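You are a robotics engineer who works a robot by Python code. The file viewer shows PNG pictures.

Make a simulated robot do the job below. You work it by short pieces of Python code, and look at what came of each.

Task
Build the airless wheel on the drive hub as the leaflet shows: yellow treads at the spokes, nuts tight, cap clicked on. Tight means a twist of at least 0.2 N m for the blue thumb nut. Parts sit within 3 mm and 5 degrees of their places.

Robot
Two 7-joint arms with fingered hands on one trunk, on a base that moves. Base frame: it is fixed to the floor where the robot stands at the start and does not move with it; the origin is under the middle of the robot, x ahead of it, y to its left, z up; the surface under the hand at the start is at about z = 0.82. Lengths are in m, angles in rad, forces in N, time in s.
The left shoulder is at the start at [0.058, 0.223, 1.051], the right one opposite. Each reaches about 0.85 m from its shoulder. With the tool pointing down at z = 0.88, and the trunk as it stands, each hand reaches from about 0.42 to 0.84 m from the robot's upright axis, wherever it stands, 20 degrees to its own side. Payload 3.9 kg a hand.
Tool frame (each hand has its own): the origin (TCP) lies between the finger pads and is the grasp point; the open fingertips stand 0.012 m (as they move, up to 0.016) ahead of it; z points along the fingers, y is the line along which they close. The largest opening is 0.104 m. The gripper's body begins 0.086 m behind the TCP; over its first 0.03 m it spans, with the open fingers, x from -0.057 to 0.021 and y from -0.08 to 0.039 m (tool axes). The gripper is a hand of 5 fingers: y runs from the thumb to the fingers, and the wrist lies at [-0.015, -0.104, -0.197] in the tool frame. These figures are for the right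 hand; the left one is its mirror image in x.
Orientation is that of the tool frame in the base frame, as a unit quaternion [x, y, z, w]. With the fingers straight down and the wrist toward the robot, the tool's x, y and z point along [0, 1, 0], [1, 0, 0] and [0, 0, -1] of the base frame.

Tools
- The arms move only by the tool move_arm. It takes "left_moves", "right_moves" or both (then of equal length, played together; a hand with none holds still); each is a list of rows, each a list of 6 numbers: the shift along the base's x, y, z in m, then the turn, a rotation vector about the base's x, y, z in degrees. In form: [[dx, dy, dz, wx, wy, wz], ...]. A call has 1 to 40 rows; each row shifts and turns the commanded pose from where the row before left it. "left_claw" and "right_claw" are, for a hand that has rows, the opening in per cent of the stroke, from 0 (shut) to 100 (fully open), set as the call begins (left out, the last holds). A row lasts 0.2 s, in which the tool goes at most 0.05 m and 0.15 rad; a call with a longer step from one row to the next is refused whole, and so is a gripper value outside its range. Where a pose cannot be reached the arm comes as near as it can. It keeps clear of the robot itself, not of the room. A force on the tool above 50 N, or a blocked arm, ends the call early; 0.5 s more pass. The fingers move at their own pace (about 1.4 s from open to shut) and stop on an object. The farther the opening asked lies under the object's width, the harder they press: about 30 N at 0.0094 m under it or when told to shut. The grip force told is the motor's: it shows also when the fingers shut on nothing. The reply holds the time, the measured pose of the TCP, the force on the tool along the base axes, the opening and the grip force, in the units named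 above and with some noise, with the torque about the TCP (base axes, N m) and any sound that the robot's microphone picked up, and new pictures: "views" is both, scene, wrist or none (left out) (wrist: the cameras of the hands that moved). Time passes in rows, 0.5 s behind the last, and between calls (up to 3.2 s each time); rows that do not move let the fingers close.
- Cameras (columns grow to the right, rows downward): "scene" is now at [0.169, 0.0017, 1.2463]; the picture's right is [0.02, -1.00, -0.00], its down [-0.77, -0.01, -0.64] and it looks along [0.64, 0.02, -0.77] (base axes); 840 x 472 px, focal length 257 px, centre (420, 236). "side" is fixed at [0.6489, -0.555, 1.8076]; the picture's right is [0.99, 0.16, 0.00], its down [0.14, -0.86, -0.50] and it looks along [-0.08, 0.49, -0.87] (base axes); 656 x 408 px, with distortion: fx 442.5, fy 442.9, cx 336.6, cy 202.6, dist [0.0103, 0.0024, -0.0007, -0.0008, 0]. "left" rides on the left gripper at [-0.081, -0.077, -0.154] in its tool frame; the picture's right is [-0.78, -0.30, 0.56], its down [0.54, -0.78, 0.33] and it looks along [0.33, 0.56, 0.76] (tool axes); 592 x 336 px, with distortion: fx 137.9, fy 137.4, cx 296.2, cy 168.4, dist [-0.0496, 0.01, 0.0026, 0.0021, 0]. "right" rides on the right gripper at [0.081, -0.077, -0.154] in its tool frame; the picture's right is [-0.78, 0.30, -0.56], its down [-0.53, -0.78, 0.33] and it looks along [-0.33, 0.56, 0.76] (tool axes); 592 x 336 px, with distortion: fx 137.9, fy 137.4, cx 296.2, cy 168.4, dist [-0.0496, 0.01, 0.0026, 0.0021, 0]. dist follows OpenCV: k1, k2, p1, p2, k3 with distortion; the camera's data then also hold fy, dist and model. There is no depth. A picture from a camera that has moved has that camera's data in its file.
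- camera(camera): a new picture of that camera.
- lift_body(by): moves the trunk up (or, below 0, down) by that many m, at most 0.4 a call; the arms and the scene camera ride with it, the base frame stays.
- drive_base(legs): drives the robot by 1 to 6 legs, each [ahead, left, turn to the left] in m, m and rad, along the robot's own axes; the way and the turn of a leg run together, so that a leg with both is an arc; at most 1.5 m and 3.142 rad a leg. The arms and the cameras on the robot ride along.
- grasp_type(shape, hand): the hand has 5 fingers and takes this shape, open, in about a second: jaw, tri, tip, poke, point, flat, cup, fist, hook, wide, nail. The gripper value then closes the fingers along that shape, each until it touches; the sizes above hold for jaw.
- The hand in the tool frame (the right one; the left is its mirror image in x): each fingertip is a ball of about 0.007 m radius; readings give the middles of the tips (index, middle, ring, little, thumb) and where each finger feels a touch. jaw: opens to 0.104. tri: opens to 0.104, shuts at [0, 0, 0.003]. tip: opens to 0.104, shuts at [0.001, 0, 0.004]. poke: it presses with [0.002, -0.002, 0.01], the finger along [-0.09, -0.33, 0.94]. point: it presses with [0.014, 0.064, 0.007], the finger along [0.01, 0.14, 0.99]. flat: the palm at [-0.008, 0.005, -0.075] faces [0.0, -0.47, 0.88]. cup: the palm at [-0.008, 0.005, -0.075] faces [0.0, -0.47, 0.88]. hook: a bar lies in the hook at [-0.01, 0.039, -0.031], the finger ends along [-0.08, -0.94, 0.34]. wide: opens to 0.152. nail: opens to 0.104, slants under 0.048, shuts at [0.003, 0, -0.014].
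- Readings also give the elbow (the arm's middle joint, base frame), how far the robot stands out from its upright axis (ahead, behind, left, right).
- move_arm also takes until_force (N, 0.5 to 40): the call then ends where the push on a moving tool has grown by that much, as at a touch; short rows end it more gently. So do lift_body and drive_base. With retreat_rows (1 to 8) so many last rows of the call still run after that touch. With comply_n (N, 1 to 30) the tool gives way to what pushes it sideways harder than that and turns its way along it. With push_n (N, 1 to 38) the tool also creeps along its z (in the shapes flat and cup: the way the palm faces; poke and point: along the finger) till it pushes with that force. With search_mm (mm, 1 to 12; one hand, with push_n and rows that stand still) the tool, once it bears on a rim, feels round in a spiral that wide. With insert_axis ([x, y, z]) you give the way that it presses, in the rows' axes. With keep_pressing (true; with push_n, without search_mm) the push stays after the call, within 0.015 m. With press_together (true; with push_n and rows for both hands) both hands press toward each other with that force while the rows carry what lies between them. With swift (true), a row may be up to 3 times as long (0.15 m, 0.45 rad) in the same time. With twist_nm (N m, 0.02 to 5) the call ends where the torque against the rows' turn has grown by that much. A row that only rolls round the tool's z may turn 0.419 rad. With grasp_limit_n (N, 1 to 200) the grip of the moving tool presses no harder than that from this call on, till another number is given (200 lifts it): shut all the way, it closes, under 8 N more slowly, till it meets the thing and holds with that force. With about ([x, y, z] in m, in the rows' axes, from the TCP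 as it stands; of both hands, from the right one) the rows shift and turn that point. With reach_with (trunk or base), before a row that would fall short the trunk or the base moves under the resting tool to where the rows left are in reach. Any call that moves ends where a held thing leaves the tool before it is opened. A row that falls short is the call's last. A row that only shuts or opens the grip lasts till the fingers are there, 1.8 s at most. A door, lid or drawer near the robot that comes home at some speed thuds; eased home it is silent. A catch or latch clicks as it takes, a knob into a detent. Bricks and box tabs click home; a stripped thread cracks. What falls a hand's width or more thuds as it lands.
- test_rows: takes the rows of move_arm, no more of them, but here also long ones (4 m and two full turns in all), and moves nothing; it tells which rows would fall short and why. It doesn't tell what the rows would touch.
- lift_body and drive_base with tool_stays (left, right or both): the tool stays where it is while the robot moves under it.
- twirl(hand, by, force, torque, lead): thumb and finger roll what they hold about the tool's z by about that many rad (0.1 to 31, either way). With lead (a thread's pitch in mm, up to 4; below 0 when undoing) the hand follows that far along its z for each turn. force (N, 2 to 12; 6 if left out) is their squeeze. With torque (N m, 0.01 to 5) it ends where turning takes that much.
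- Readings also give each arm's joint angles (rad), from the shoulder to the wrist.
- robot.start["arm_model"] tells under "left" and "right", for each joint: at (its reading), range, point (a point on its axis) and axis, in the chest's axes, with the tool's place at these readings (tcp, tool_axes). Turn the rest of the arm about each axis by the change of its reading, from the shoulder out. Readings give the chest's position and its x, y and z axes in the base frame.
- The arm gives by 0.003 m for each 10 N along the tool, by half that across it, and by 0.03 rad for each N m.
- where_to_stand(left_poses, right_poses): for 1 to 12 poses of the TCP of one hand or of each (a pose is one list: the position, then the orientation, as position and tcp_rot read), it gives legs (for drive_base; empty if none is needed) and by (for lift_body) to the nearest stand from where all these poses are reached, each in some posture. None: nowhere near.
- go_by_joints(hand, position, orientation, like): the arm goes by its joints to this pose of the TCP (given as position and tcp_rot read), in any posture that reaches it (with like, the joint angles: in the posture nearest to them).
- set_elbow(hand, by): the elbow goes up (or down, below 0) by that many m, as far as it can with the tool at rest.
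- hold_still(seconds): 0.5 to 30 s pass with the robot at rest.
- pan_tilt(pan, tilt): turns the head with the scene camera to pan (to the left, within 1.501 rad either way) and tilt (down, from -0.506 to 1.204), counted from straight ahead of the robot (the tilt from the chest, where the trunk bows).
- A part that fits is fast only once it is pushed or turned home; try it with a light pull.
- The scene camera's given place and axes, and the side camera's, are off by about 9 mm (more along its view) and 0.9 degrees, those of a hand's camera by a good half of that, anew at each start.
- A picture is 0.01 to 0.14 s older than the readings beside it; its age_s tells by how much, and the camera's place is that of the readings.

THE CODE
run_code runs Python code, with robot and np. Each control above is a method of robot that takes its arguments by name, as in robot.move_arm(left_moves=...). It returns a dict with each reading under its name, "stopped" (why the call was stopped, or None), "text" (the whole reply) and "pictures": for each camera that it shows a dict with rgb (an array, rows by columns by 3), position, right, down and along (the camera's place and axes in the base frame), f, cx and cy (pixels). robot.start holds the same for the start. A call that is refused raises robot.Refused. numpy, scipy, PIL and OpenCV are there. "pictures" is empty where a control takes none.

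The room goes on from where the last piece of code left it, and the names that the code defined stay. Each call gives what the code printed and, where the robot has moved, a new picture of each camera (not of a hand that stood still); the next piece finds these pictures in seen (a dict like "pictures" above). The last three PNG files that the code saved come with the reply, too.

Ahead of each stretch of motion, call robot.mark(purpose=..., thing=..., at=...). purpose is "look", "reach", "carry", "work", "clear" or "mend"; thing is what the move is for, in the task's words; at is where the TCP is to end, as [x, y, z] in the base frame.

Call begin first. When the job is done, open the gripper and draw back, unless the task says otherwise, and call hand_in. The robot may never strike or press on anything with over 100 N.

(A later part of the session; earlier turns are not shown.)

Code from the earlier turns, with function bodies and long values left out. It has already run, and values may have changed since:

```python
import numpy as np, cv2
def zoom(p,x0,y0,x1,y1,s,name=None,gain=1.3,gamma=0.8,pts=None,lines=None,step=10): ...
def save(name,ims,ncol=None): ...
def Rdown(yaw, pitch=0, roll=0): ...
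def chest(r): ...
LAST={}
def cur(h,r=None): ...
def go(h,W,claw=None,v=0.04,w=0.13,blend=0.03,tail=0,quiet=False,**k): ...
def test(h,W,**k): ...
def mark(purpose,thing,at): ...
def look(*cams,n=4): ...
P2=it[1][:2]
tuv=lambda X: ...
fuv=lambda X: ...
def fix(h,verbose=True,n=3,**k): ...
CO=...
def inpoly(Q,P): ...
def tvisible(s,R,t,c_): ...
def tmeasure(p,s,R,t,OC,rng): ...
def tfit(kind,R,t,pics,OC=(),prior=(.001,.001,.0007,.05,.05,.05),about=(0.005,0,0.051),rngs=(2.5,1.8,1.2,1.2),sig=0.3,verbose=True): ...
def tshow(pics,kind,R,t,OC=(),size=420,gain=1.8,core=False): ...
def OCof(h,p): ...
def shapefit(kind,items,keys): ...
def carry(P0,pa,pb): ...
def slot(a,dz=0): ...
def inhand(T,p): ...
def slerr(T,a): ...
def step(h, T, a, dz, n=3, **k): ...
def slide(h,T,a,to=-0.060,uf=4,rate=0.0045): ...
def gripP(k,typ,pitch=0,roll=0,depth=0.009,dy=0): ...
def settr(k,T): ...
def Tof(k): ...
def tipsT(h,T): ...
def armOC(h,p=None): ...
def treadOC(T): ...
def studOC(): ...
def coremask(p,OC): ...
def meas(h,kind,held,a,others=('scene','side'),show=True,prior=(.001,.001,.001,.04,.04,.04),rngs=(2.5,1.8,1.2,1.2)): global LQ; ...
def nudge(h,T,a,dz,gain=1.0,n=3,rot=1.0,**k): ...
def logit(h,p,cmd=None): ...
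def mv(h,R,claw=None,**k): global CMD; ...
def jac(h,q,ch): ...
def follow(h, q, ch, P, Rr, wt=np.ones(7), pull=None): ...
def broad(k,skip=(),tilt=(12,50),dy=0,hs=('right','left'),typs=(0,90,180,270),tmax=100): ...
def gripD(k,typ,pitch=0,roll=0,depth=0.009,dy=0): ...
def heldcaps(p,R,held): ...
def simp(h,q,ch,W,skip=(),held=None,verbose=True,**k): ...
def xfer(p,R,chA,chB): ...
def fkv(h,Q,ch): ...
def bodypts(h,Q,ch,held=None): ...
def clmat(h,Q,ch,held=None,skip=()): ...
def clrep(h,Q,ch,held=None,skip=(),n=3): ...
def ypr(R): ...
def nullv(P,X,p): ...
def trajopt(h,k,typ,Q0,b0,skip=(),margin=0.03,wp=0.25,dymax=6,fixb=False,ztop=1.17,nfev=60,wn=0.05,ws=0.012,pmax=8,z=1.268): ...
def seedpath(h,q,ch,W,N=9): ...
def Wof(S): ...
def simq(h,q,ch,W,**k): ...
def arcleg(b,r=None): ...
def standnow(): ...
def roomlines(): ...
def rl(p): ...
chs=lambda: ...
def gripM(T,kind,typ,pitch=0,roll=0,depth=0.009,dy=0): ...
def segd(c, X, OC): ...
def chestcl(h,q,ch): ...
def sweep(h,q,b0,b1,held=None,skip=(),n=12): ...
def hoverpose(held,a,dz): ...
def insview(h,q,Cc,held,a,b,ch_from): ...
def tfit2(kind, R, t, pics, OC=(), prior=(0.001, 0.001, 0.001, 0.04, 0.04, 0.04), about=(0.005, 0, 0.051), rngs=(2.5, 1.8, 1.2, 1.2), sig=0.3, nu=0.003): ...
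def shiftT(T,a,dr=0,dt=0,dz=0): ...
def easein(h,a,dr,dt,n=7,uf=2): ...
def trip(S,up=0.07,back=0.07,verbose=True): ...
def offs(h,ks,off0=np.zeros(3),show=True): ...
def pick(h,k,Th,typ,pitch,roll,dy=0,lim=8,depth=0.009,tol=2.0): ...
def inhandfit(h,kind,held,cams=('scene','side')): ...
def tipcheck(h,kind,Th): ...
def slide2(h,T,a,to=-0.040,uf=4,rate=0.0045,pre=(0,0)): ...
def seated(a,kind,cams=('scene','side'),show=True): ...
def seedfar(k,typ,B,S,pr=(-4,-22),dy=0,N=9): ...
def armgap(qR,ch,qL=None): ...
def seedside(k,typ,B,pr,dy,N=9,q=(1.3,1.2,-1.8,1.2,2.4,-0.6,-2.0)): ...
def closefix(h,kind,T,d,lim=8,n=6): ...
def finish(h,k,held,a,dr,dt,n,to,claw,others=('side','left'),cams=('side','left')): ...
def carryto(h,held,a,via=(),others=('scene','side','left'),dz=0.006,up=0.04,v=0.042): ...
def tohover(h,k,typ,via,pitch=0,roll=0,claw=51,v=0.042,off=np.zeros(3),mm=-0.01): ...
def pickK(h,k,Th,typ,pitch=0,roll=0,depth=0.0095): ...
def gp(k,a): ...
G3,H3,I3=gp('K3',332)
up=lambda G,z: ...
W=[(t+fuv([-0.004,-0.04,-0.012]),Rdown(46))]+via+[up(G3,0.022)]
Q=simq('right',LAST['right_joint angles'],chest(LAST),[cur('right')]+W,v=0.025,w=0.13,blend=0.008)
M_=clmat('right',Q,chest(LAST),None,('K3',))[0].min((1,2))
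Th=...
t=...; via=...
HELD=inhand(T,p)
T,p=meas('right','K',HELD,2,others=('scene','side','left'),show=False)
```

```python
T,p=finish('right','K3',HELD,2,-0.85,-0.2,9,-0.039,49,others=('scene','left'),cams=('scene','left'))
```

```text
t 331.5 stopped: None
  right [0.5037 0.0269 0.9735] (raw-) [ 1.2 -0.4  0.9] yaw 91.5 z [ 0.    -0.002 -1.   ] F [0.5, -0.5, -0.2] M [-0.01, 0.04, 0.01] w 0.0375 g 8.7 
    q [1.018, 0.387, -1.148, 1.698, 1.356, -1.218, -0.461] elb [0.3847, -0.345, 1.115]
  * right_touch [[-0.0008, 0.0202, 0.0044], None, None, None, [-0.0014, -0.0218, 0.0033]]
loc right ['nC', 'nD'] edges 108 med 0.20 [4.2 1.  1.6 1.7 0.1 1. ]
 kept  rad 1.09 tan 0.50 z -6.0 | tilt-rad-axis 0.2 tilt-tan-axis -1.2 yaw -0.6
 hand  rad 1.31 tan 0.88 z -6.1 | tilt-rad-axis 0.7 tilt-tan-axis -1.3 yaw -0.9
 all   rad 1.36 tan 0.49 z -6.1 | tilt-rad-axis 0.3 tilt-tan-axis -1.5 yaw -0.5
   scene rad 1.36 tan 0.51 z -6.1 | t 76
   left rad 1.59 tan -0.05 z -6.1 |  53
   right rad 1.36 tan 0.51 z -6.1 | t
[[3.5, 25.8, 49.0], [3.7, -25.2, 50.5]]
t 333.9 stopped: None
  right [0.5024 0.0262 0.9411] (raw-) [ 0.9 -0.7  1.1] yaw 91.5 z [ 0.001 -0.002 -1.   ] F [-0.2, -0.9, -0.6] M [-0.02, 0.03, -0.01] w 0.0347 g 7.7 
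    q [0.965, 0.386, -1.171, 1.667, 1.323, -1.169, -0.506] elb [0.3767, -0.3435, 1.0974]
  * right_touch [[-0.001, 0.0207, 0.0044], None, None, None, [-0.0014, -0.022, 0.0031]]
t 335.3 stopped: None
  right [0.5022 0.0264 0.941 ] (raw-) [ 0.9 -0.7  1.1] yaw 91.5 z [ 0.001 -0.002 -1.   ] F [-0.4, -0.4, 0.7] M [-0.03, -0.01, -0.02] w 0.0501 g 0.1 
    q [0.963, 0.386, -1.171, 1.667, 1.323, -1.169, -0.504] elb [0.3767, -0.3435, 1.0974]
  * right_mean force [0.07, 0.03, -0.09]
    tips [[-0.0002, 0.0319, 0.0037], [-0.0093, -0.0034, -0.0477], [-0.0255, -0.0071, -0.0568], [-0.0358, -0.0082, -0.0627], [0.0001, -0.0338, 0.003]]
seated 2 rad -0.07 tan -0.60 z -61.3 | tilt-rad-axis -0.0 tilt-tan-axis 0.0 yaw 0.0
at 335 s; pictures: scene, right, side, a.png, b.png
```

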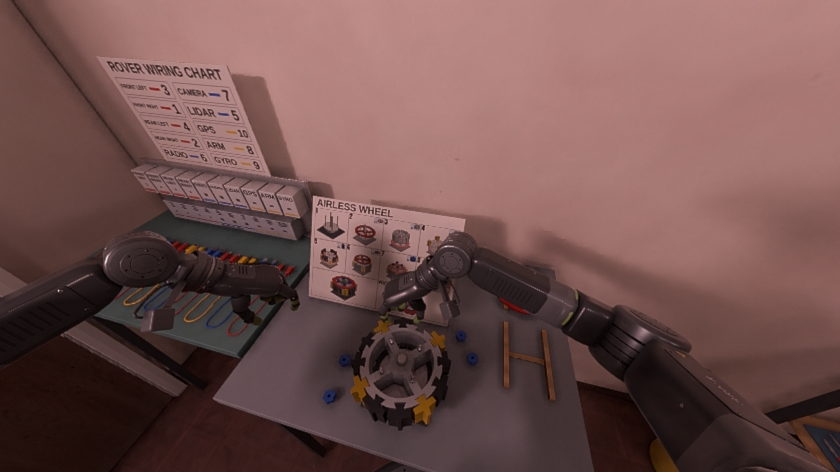

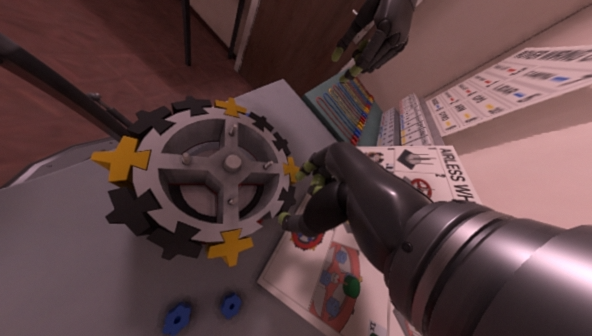

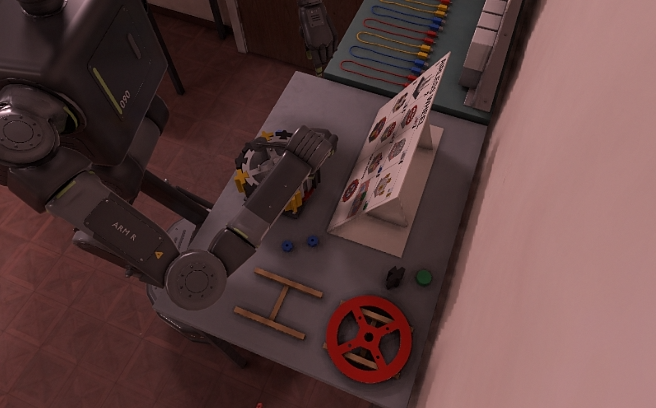

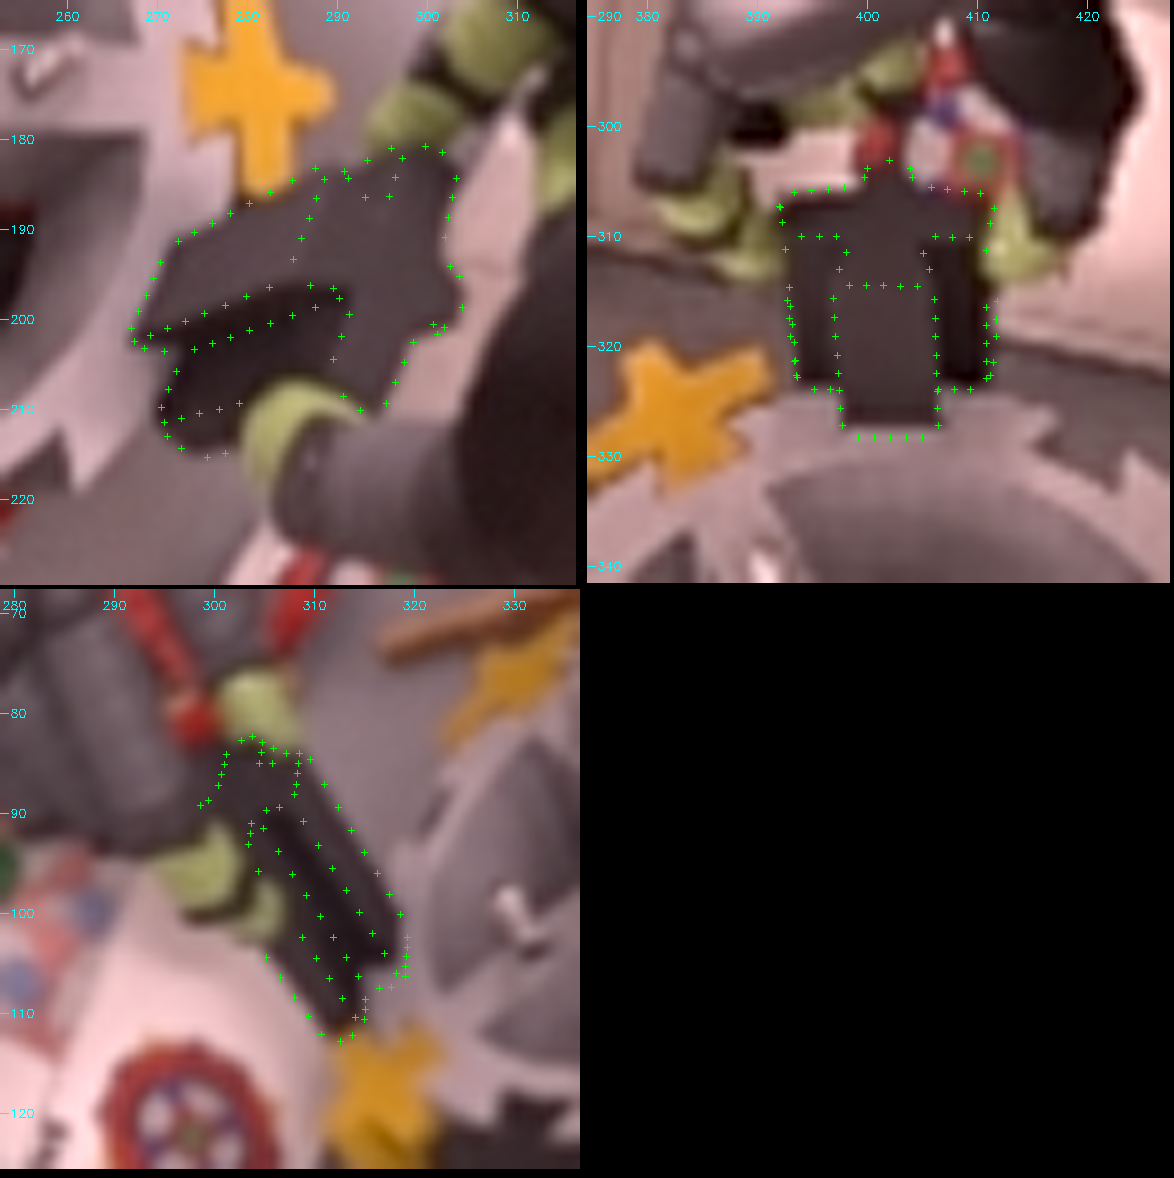

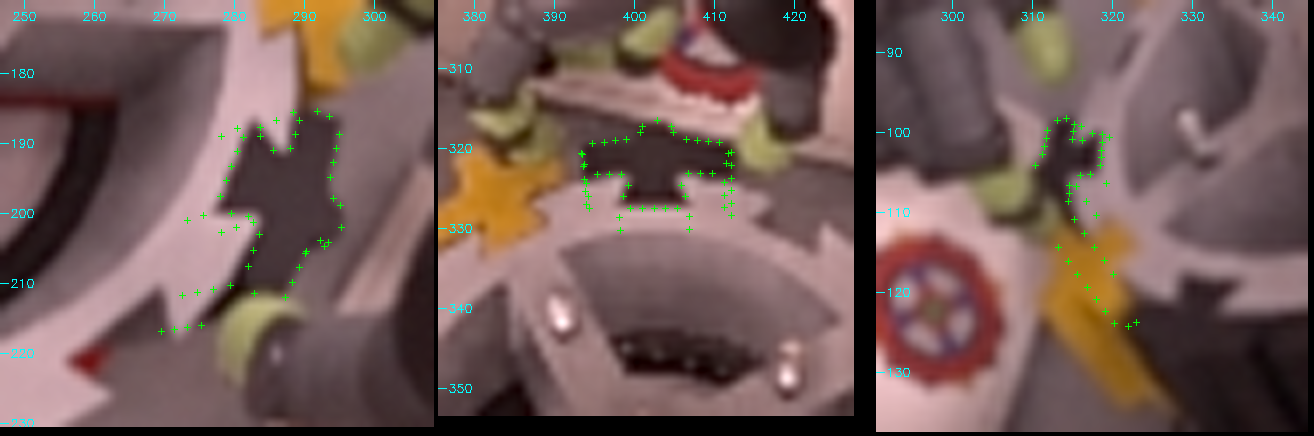

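```python
fix('right',verbose=False); t,R=cur('right')
via=[(t+[0,-0.004,0.03],R),(fuv([0.54,-0.04,0.975]),Rdown(72)),(fuv([0.68,-0.07,0.945]),Rdown(54))]
Th=tohover('right','K4',270,via,claw=51,mm=0.012)
```

```text
[ 0.754 -0.028  0.875] ypr [48. -0.  0.] [ 1.01  0.42 -0.98  0.83  1.37 -0.92 -0.69] [(47, 'table', 'thumb2'), (47, 'table', 'index2'), (58, 'wall', 'palm2'), (58, 'wall', 'curl')]
clear 0.028 every row is in reach
right fingertips at the last pose, as now bent (base frame): [[0.751, -0.17, 0.87], [0.734, -0.202
t 338.6 stopped: None
  right [ 0.7292 -0.192   0.896 ] (raw-) [ 0.4 -1.   0.4] yaw 47.7 z [-0.005 -0.002 -1.   ] F [-0.6, 0.1, -0.5] M [-0.01, -0.01, 0.01] w 0.0519 g 0.1 
    q [1.031, 0.457, -0.99, 0.916, 1.354, -0.96, -0.611] elb [0.3805, -0.3666, 1.1225]
    err mm [-0.3024 -0.2736 -0.4806] deg [-0.14  0.26  0.05] rows 14
tfit ['right62'] med 0.19 [ 0.7238 -0.1899  0.82  ] yaw -42.25 tilt [-0.  0.] d [ 0.4  0.9 -0. ] [-0.  -0.   0.1]
K4 off [-1.6 -1.1 -0. ]
[[5.3, 35.2, 72.8], [5.6, -32.1, 73.1]]
at 339 s; pictures: scene, right, side, a.png
```

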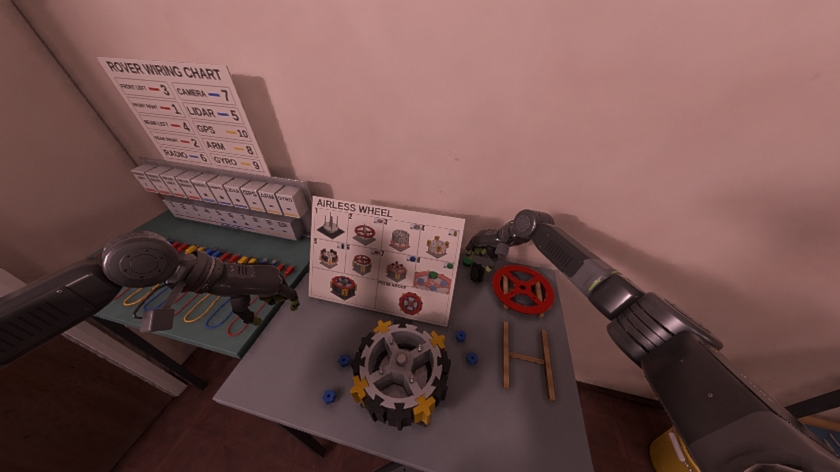

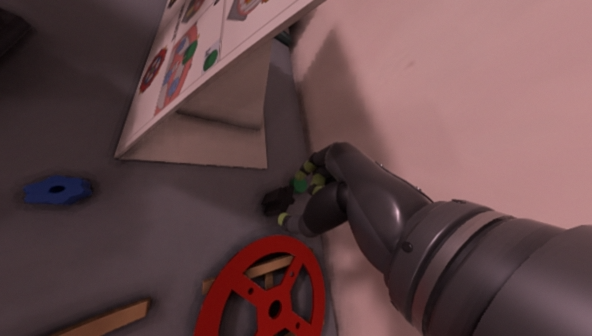

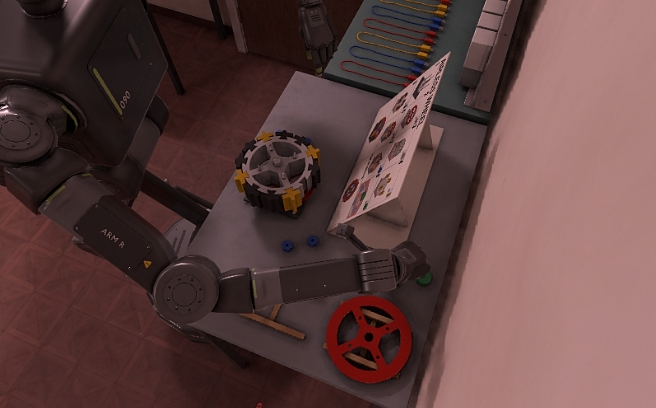

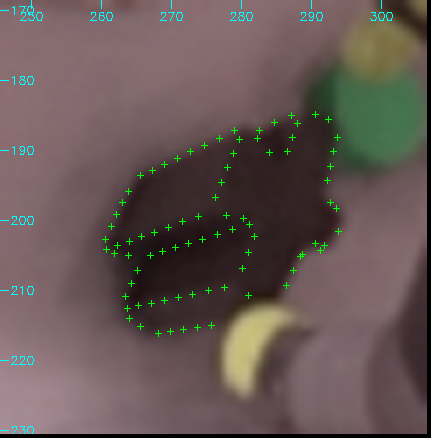

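```python
HELD=pickK('right','K4',Th,270)
if 0.03<LAST['right_gripper_width']<0.043:
    fix('right',verbose=False); t,R=cur('right')
    via=[(t+fuv([0,-0.003,0.018]),R),(fuv([0.68,-0.065,0.94]),R),(fuv([0.54,-0.03,1.005]),Rdown(57))]
    T,p=carryto('right',HELD,332,via=via,up=0.022,v=0.04)
```

```text
t 339.9 stopped: None
  right [ 0.7284 -0.1922  0.8737] (raw-) [-0.4 -0.5  0.4] yaw 47.8 z [-0.002 -0.004 -1.   ] F [-0.5, 0.2, -0.6] M [0.03, 0.03, -0.01] w 0.0519 g 0.1 
    q [1.004, 0.436, -0.983, 0.871, 1.36, -0.927, -0.656] elb [0.3781, -0.362, 1.1156]
    err mm [ 0.939   0.2741 -0.307 ] deg [-0.21  0.12  0.02] rows 5
tfit ['right55'] med 0.13 [ 0.7247 -0.189   0.82  ] yaw -42.79 tilt [-0.01  0.01] d [ 1.2  0.5 -0. ] [-0.  -0.  -0.5]
[[4.5, 33.3, 50.5], [5.5, -34.0, 50.7]] err [-0.  -0.3  0.1]
t 341.0 stopped: None
  right [ 0.7284 -0.1923  0.8736] (raw-) [-0.4 -0.6  0.5] yaw 47.8 z [-0.003 -0.004 -1.   ] F [-0.2, 0.2, 1.0] M [0.02, 0.01, -0.02] w 0.0383 g 7.0 
    q [1.004, 0.436, -0.983, 0.871, 1.36, -0.927, -0.656] elb [0.3781, -0.362, 1.1156]
  * right_mean force [-0.06, -0.13, -0.02]
  * right_touch [[-0.001, 0.0211, 0.0044], None, None, None, [-0.0012, -0.0218, 0.0024]]
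    tips [[0.0001, 0.0257, 0.0034], [-0.0093, -0.002, -0.0494], [-0.0251, -0.0073, -0.0568], [-0.0357, -0.0077, -0.0632], [-0.0005, -0.0282, 0.0032]]
tfit ['right60'] med 0.14 [ 0.7245 -0.1903  0.8199] yaw -41.91 tilt [-0.69  0.32] d [-0.7 -1.  -0. ] [-0.3 -0.7  0.9]
[[4.9, 27.0, 50.1], [5.2, -26.9, 50.7]]
tfit ['right62'] med 0.22 [ 0.724  -0.1901  0.82  ] yaw -41.40 tilt [-0.01  0.  ] d [-0.5  0.2 -0. ] [-0.  -0.   0.5]
[[5.0, 26.9, 50.1], [4.8, -27.0, 50.6]]
clear 0.018 [ 0.96  0.55 -1.12  1.99  1.   -1.22  0.2 ] every row is in reach
right fingertips at the last pose, as now bent (base frame): [[0.506, 0.005, 0.983], [0.5, -0.025, 1.036], [0.512, -0.036, 1.044], [0.521, -0.042, 1.05], [0.48, -0.043, 0.984]]
t 344.1 stopped: None
  right [ 0.4925 -0.0177  0.9863] (raw-) [ 1.3 -0.3  0.6] yaw 61.6 z [-0.003  0.002 -1.   ] F [0.2, 0.1, -0.3] M [0.02, 0.0, -0.02] w 0.0364 g 7.9 
    q [0.949, 0.56, -1.124, 2.014, 0.995, -1.215, 0.213] elb [0.3559, -0.3961, 1.1129]
  * right_touch [[-0.0004, 0.0209, 0.0036], None, None, None, [-0.0013, -0.0218, 0.0034]]
    err mm [-3.4824 -0.4353  0.2669] deg [0.37 0.02 0.08] rows 13
loc right ['nC', 'nD', 'p2FL', 'p2NL'] edges 94 med 0.15 [1.3 1.1 0.  1.5 0.2 1.1]
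 kept  rad -1.36 tan -0.52 z 6.3 | tilt-rad-axis 0.4 tilt-tan-axis 0.2 yaw 0.1
 hand  rad -0.52 tan -0.02 z 6.4 | tilt-rad-axis 0.6 tilt-tan-axis -0.5 yaw -0.2
 all   rad -0.43 tan -0.03 z 6.9 | tilt-rad-axis 0.9 tilt-tan-axis -1.0 yaw -1.1
   scene rad -1.01 tan -0.11 z 6.9 |  76
   side rad -0.45 tan 0.02 z 6.9 | t 52
   left rad 0.98 tan -1.13 z 6.9 | t 68
   right rad -0.46 tan -0.05 z 6.9 | 
[[4.4, 26.6, 49.1], [5.7, -25.5, 50.2]]
at 344 s; pictures: scene, right, side, a.png
```

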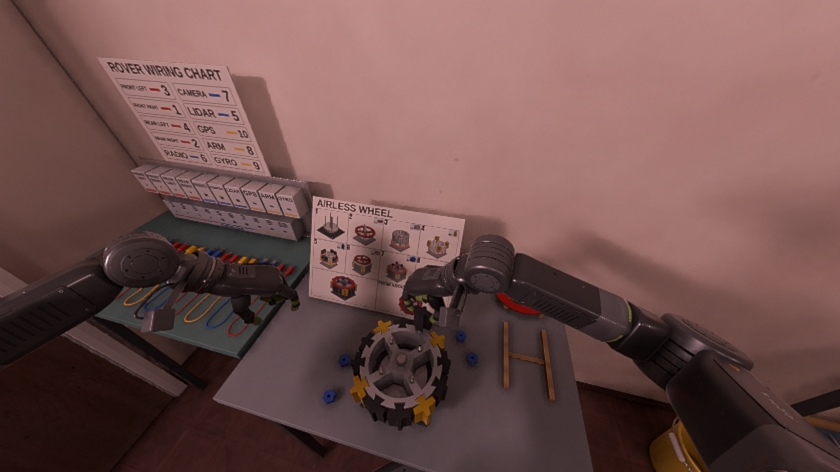

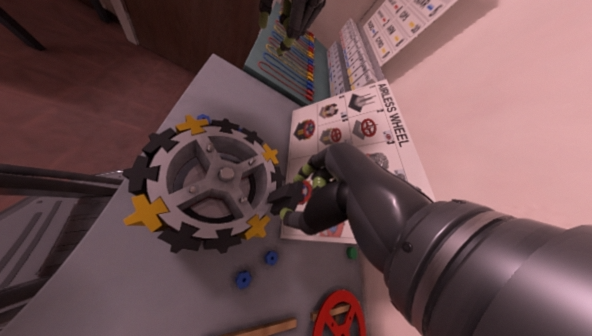

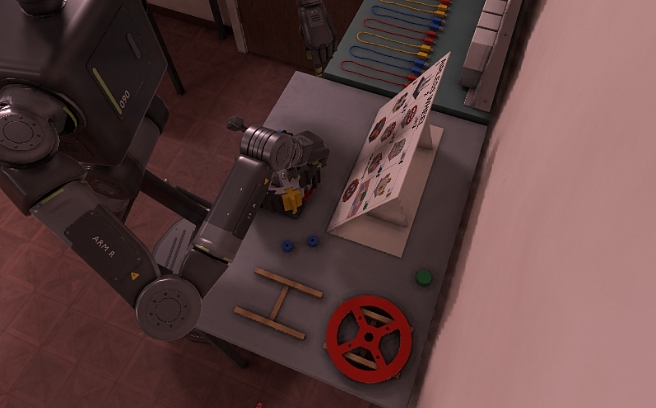

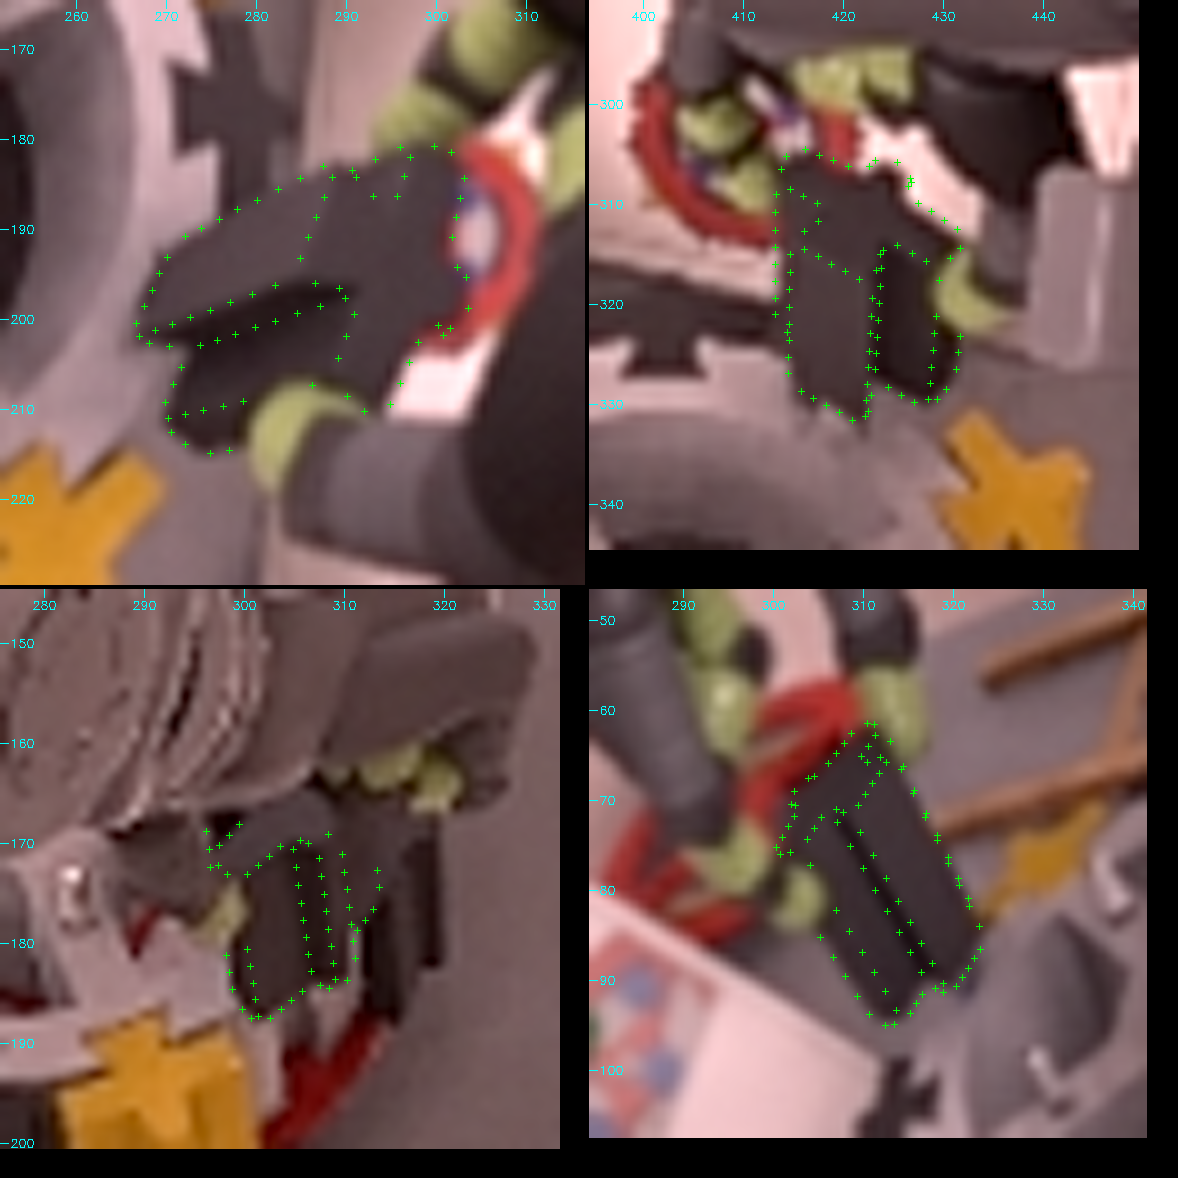

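```python
import inspect
mark('carry','black tread',cur('right')[0]+[0,0,-0.005])
HELD=inhand(T,p); nudge('right',shiftT(T,332,-0.4,0),332,0.002,gain=0.7,rot=0); T,p=meas('right','K',HELD,332,others=('scene','side','left'),show=True)
```

```text
t 345.0 stopped: None
  right [ 0.4934 -0.0172  0.9812] (raw-) [ 0.5 -0.6  1. ] yaw 61.6 z [-0.002  0.002 -1.   ] F [-0.2, -0.8, -1.5] M [0.01, -0.01, -0.01] w 0.0364 g 7.6 
    q [0.942, 0.56, -1.129, 2.009, 0.986, -1.208, 0.209] elb [0.3528, -0.3962, 1.1041]
  * right_touch [[-0.0017, 0.0209, 0.0038], None, None, None, [-0.001, -0.0213, 0.003]]
loc right ['nC', 'nD', 'p2FL', 'p2NL'] edges 94 med 0.18 [ 1.4  0.7 -0.2  1.4 -0.2  0.1]
 kept  rad -0.55 tan 0.59 z 2.7 | tilt-rad-axis 0.9 tilt-tan-axis -1.0 yaw -1.1
 hand  rad -0.52 tan 0.54 z 2.6 | tilt-rad-axis 0.9 tilt-tan-axis -1.1 yaw -0.5
 all   rad -0.56 tan 0.53 z 2.4 | tilt-rad-axis 0.8 tilt-tan-axis -1.1 yaw -0.7
   scene rad -0.98 tan 0.41 z 2.4 | t 76
   side rad -0.84 tan 0.65 z 2.4 | t 52
   left rad 0.70 tan -0.33 z 2.4 | t 64
   right rad -0.43 tan 0.55 z 2.4 | t
at 345 s; pictures: scene, right, side, a.png
```

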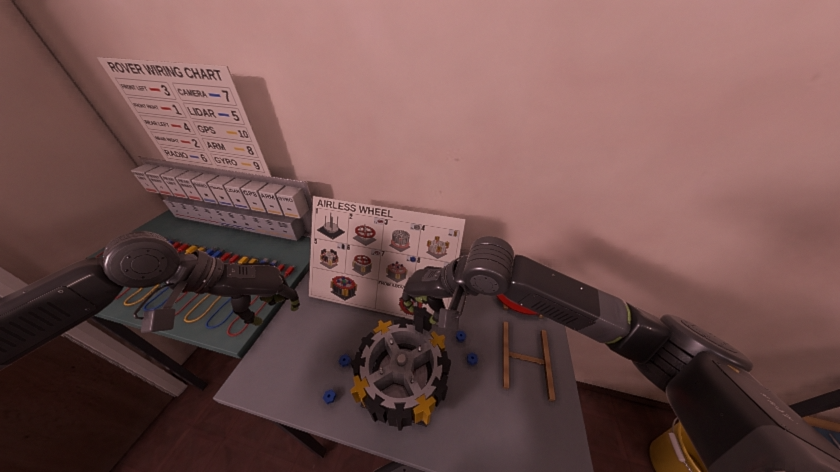

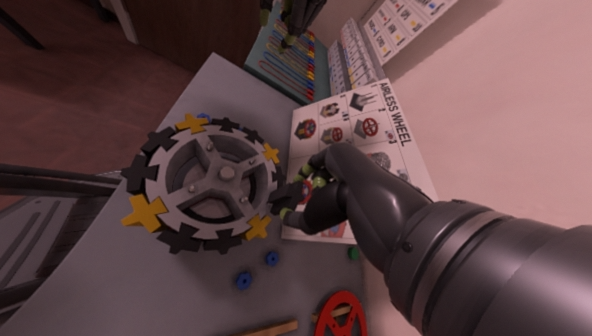

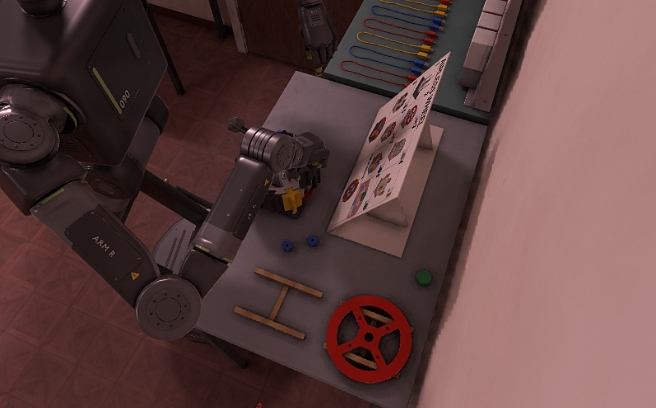

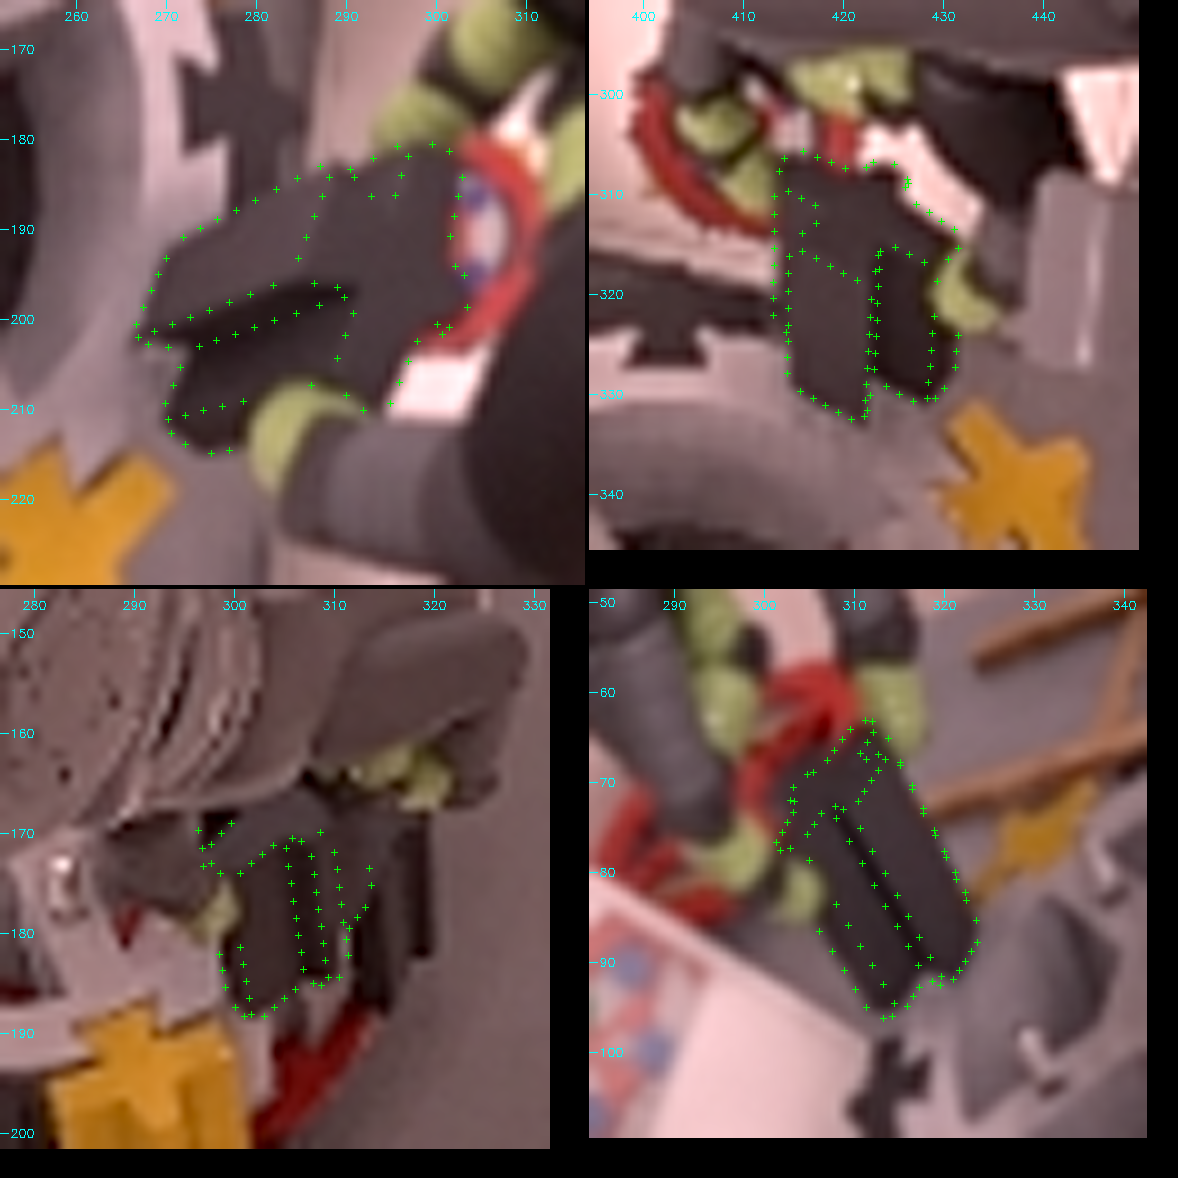

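```python
HELD=inhand(T,p)
T,p=finish('right','K4',HELD,332,0.7,-0.35,9,-0.039,49,others=('scene','left'),cams=('scene','left'))
```

```text
t 347.5 stopped: None
  right [ 0.4946 -0.0176  0.9713] (raw-) [0.3 0.1 0.8] yaw 61.5 z [-0.002  0.003 -1.   ] F [0.5, -0.1, -0.5] M [0.0, -0.01, 0.03] w 0.0364 g 7.8 
    q [0.925, 0.562, -1.136, 1.997, 0.972, -1.187, 0.197] elb [0.3521, -0.3967, 1.1037]
  * right_touch [[-0.0016, 0.0217, 0.0038], None, None, None, [-0.0009, -0.022, 0.0023]]
loc right ['nC', 'nD', 'p2NL'] edges 96 med 0.18 [ 1.2  0.7 -0.5  1.   0.1  0. ]
 kept  rad 0.59 tan 0.32 z -7.8 | tilt-rad-axis 0.8 tilt-tan-axis -1.1 yaw -0.7
 hand  rad 1.24 tan 0.62 z -7.9 | tilt-rad-axis 1.1 tilt-tan-axis -1.6 yaw -0.8
 all   rad 1.24 tan 0.60 z -8.2 | tilt-rad-axis 0.9 tilt-tan-axis -1.5 yaw -0.9
   scene rad 1.01 tan 0.48 z -8.2 | t 76
   left rad 1.19 tan 0.63 z -8.2 | t 57
   right rad 1.32 tan 0.68 z -8.2 | t
[[4.3, 26.4, 49.7], [5.4, -25.8, 50.9]]
t 349.7 stopped: None
  right [ 0.4942 -0.0177  0.9412] (raw-) [ 0.4 -1.5  0.7] yaw 61.6 z [-0.002  0.002 -1.   ] F [-0.2, 0.0, 0.2] M [0.02, -0.01, 0.0] w 0.0302 g 7.6 
    q [0.873, 0.56, -1.162, 1.958, 0.927, -1.127, 0.169] elb [0.3405, -0.3944, 1.0883]
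  * right_touch [[-0.0007, 0.0203, 0.0039], None, None, None, [-0.0002, -0.0215, 0.0028]]
t 351.3 stopped: None
  right [ 0.4942 -0.0178  0.9416] (raw-) [ 0.4 -1.5  0.7] yaw 61.6 z [-0.001  0.003 -1.   ] F [0.0, -0.1, 0.1] M [-0.01, 0.02, 0.02] w 0.051 g 0.1 
    q [0.873, 0.562, -1.162, 1.958, 0.927, -1.127, 0.169] elb [0.3405, -0.3944, 1.0883]
  * right_mean force [0.07, 0.17, -0.38]
    tips [[0.0003, 0.033, 0.0047], [-0.01, -0.0046, -0.0478], [-0.0251, -0.0073, -0.0559], [-0.0368, -0.0081, -0.0617], [0.0, -0.0332, 0.003]]
seated 332 rad 0.26 tan -0.19 z -61.2 | tilt-rad-axis -0.0 tilt-tan-axis -0.0 yaw -0.0
at 351 s; pictures: scene, right, side, a.png, b.png
```

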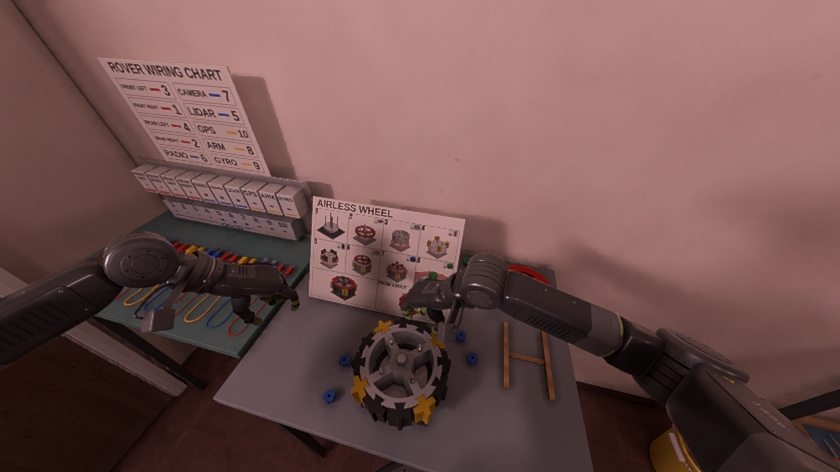

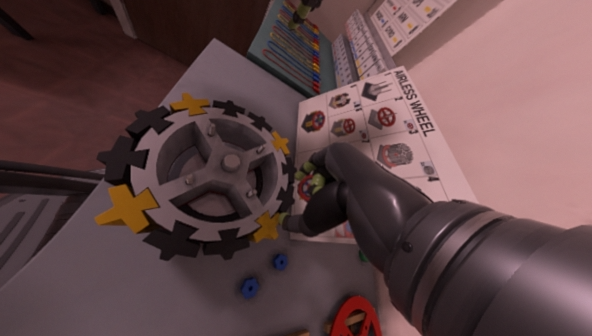

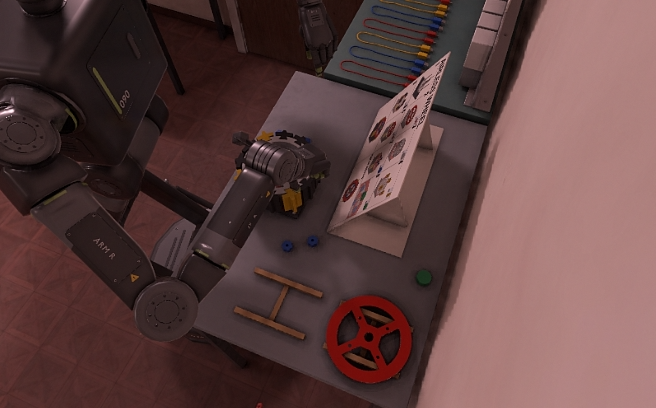

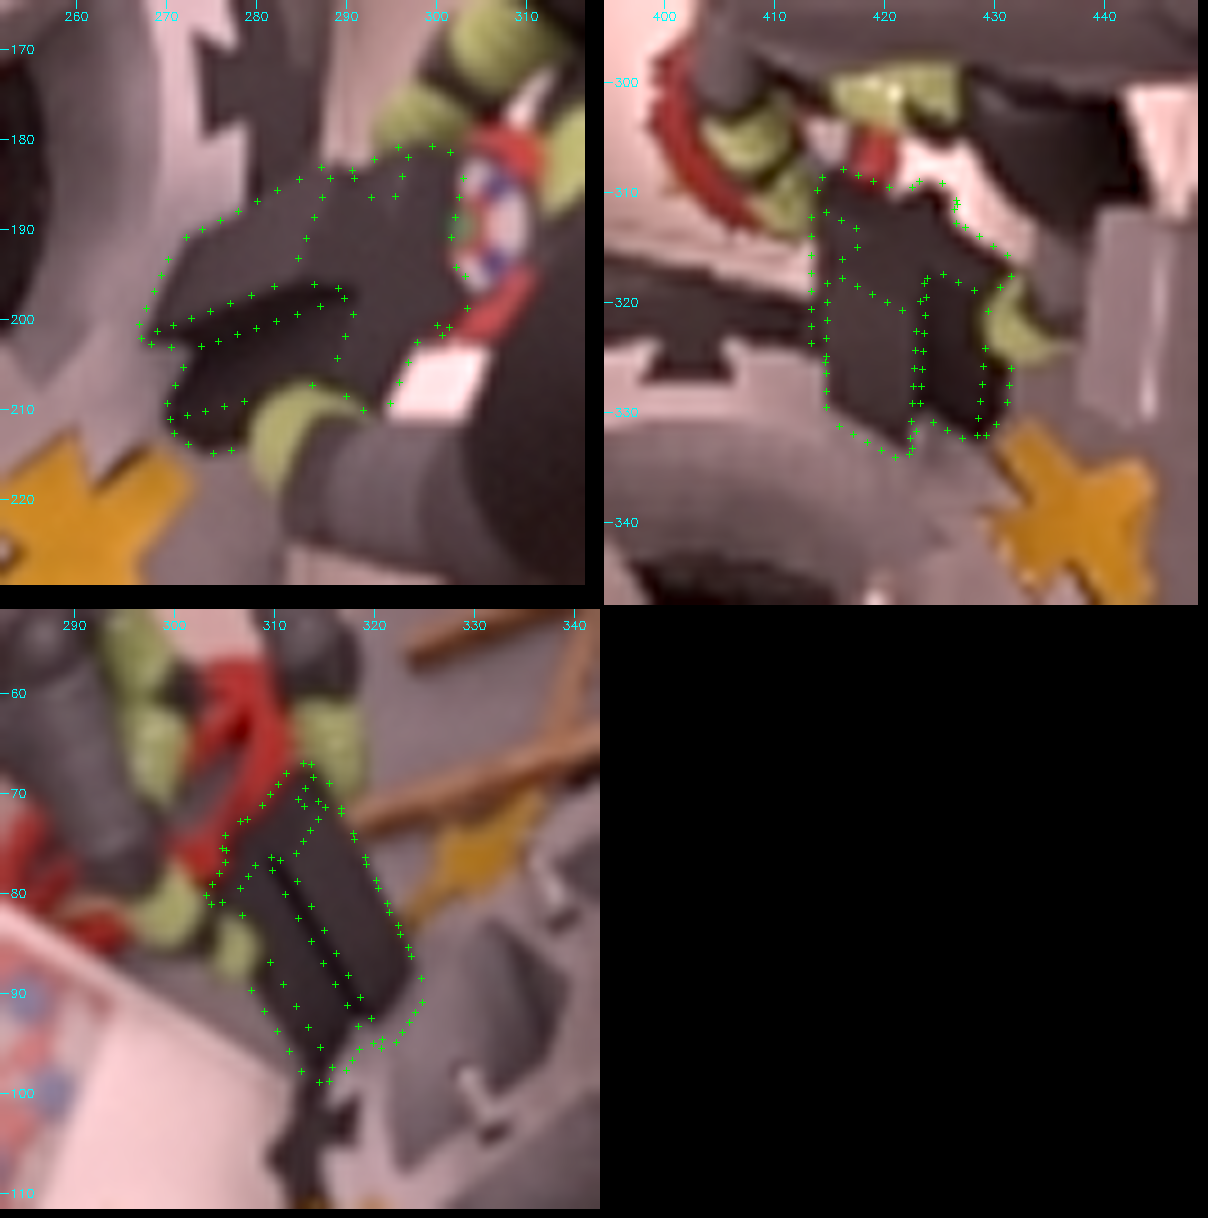

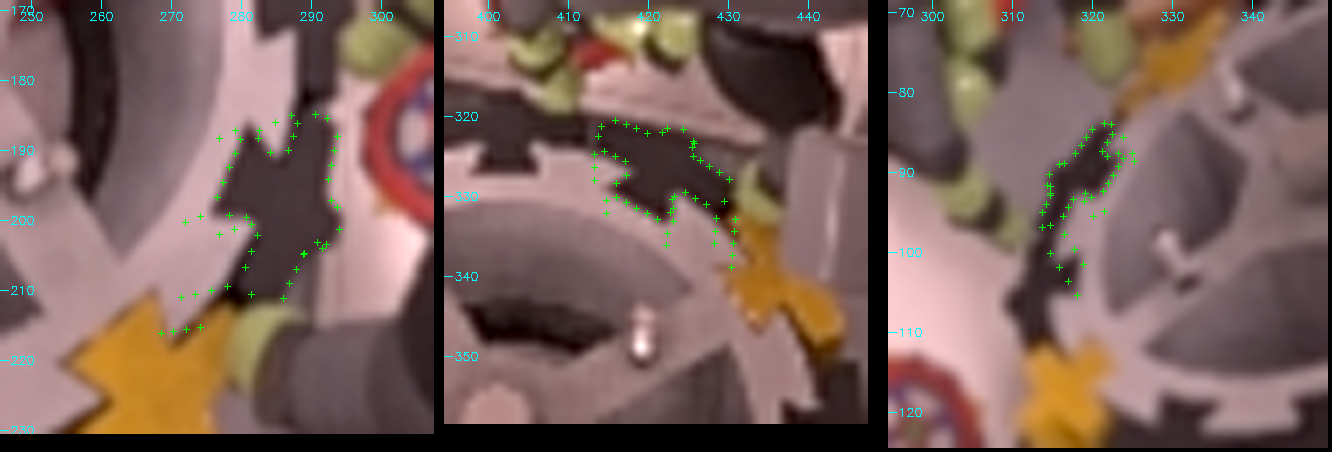

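```python
print(CO); print(tuv(P2[1]), tuv(cur('right')[0]))
ch=chest(LAST); q0=LAST['right_joint angles']
t0,R0=cur('right')
hov=np.r_[P2[1][:2],0.895]-[0.002,0.002,0]
W=[(t0+[0,-0.003,0.035],R0),(fuv([0.54,-0.07,0.975]),Rdown(30)),(hov+[-0.03,0.01,0.04],Rdown(-8)),(hov,Rdown(-12.7))]
Q=simq('right',q0,ch,[cur('right')]+W); print(type(Q))
Qq=Q[0] if isinstance(Q,tuple) else Q
clrep('right',Qq,ch); test('right',W)
p=look('left'); s=look('scene',n=8)
save('a.png',[zoom(s,300,190,475,330,6)])
```

```text
{'R': np.float64(85.09479789853297), 'Ri': np.float64(67.71173651601741), 'sw': np.float64(8.266509938054297), 'f': np.float64(23.6661312479472), 'rh': np.float64(3.198202021145585), 'rc': np.float64(9.691275754255855), 'Rs': np.float64(45.20429908981984), 'th': 0, 'sd': np.float64(10.198982399570877), 'sn': np.float64(7.041040567330623), 'se': np.float64(11.285436285231029)}
[ 0.7415 -0.1713  0.8381] [0.4862 0.0904 0.9416]
<class 'numpy.ndarray'>
[0.486 0.09  0.942] ypr [62.  0.  0.] [ 0.87  0.56 -1.17  1.95  0.92 -1.12  0.16] [(-2, 'wheel', 'thumb2'), (0, 'wheel', 'index2'), (35, 'wheel', 'curl')]
[0.487 0.088 0.956] ypr [61.  0.  0.] [ 0.89  0.56 -1.15  1.97  0.95 -1.15  0.18] [(13, 'wheel', 'thumb2'), (14, 'wheel', 'index2'), (49, 'wheel', 'curl')]
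[0.493 0.069 0.975] ypr [58.  0.  0.] [ 0.91  0.62 -1.11  2.03  0.96 -1.19  0.24] [(32, 'wheel', 'thumb2'), (33, 'wheel', 'index2'), (68, 'wheel', 'curl')]
[0.505 0.035 0.976] ypr [51.  0.  0.] [ 0.87  0.71 -1.08  2.08  0.92 -1.19  0.32] [(39, 'wheel', 'index2'), (44, 'wheel', 'thumb2'), (72, 'wheel', 'index')]
[0.516 0.    0.976] ypr [44.  0.  0.] [ 0.84  0.8  -1.04  2.12  0.89 -1.18  0.4 ] [(57, 'wheel', 'index2'), (67, 'wheel', 'thumb2'), (83, 'leaf', 'index2')]
[ 0.528 -0.034  0.975] ypr [37.  0.  0.] [ 0.8   0.89 -1.    2.15  0.87 -1.17  0.48] [(80, 'leaf', 'index2'), (82, 'leaf', 'index'), (85, 'wheel', 'index2')]
[ 0.543 -0.065  0.974] ypr [30.  0.  0.] [ 0.77  0.97 -0.97  2.15  0.84 -1.15  0.55] [(83, 'leaf', 'index'), (85, 'leaf', 'index2'), (107, 'leaf', 'curl')]
[ 0.569 -0.087  0.968] ypr [24.  0.  0.] [ 0.75  0.98 -0.95  2.09  0.81 -1.14  0.6 ] [(86, 'leaf', 'index'), (88, 'leaf', 'index2'), (113, 'leaf', 'curl')]
[ 0.599 -0.105  0.961] ypr [17.  0.  0.] [ 0.75  0.97 -0.93  2.01  0.78 -1.14  0.65] [(100, 'leaf', 'index'), (102, 'leaf', 'index2'), (120, 'leaf', 'palm1')]
[ 0.63  -0.123  0.954] ypr [10.  0.  0.] [ 0.76  0.95 -0.92  1.91  0.74 -1.14  0.7 ] [(124, 'leaf', 'index'), (126, 'leaf', 'index2'), (126, 'table', 'thumb2')]
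[ 0.66  -0.142  0.946] ypr [3. 0. 0.] [ 0.77  0.92 -0.91  1.81  0.71 -1.15  0.74] [(118, 'table', 'thumb2'), (119, 'table', 'index2'), (144, 'table', 'curl')]
[ 0.691 -0.16   0.939] ypr [-4.  0.  0.] [ 0.79  0.88 -0.9   1.69  0.67 -1.15  0.79] [(111, 'table', 'thumb2'), (112, 'table', 'index2'), (117, 'wall', 'index')]
[ 0.718 -0.171  0.921] ypr [-9.  0.  0.] [ 0.8   0.83 -0.9   1.55  0.63 -1.13  0.81] [(89, 'wall', 'index'), (91, 'wall', 'index2'), (93, 'table', 'thumb2')]
[ 0.733 -0.173  0.904] ypr [-12.   0.   0.] [ 0.8   0.78 -0.91  1.46  0.6  -1.1   0.82] [(74, 'wall', 'index'), (76, 'table', 'thumb2'), (76, 'wall', 'index2')]
[ 0.74  -0.174  0.895] ypr [-13.   0.   0.] [ 0.81  0.75 -0.91  1.41  0.58 -1.08  0.83] [(67, 'table', 'thumb2'), (67, 'wall', 'index'), (68, 'table', 'index2')]
every row is in reach
right fingertips at the last pose, as now bent (base frame): [[0.717, -0.339, 0.891], [0.679, -0.34, 0.943], [0.673, -0.355, 0.952], [0.67, -0.365, 0.958], [0.653, -0.325, 0.893]]
at 351 s; pictures: scene, side, a.png
```

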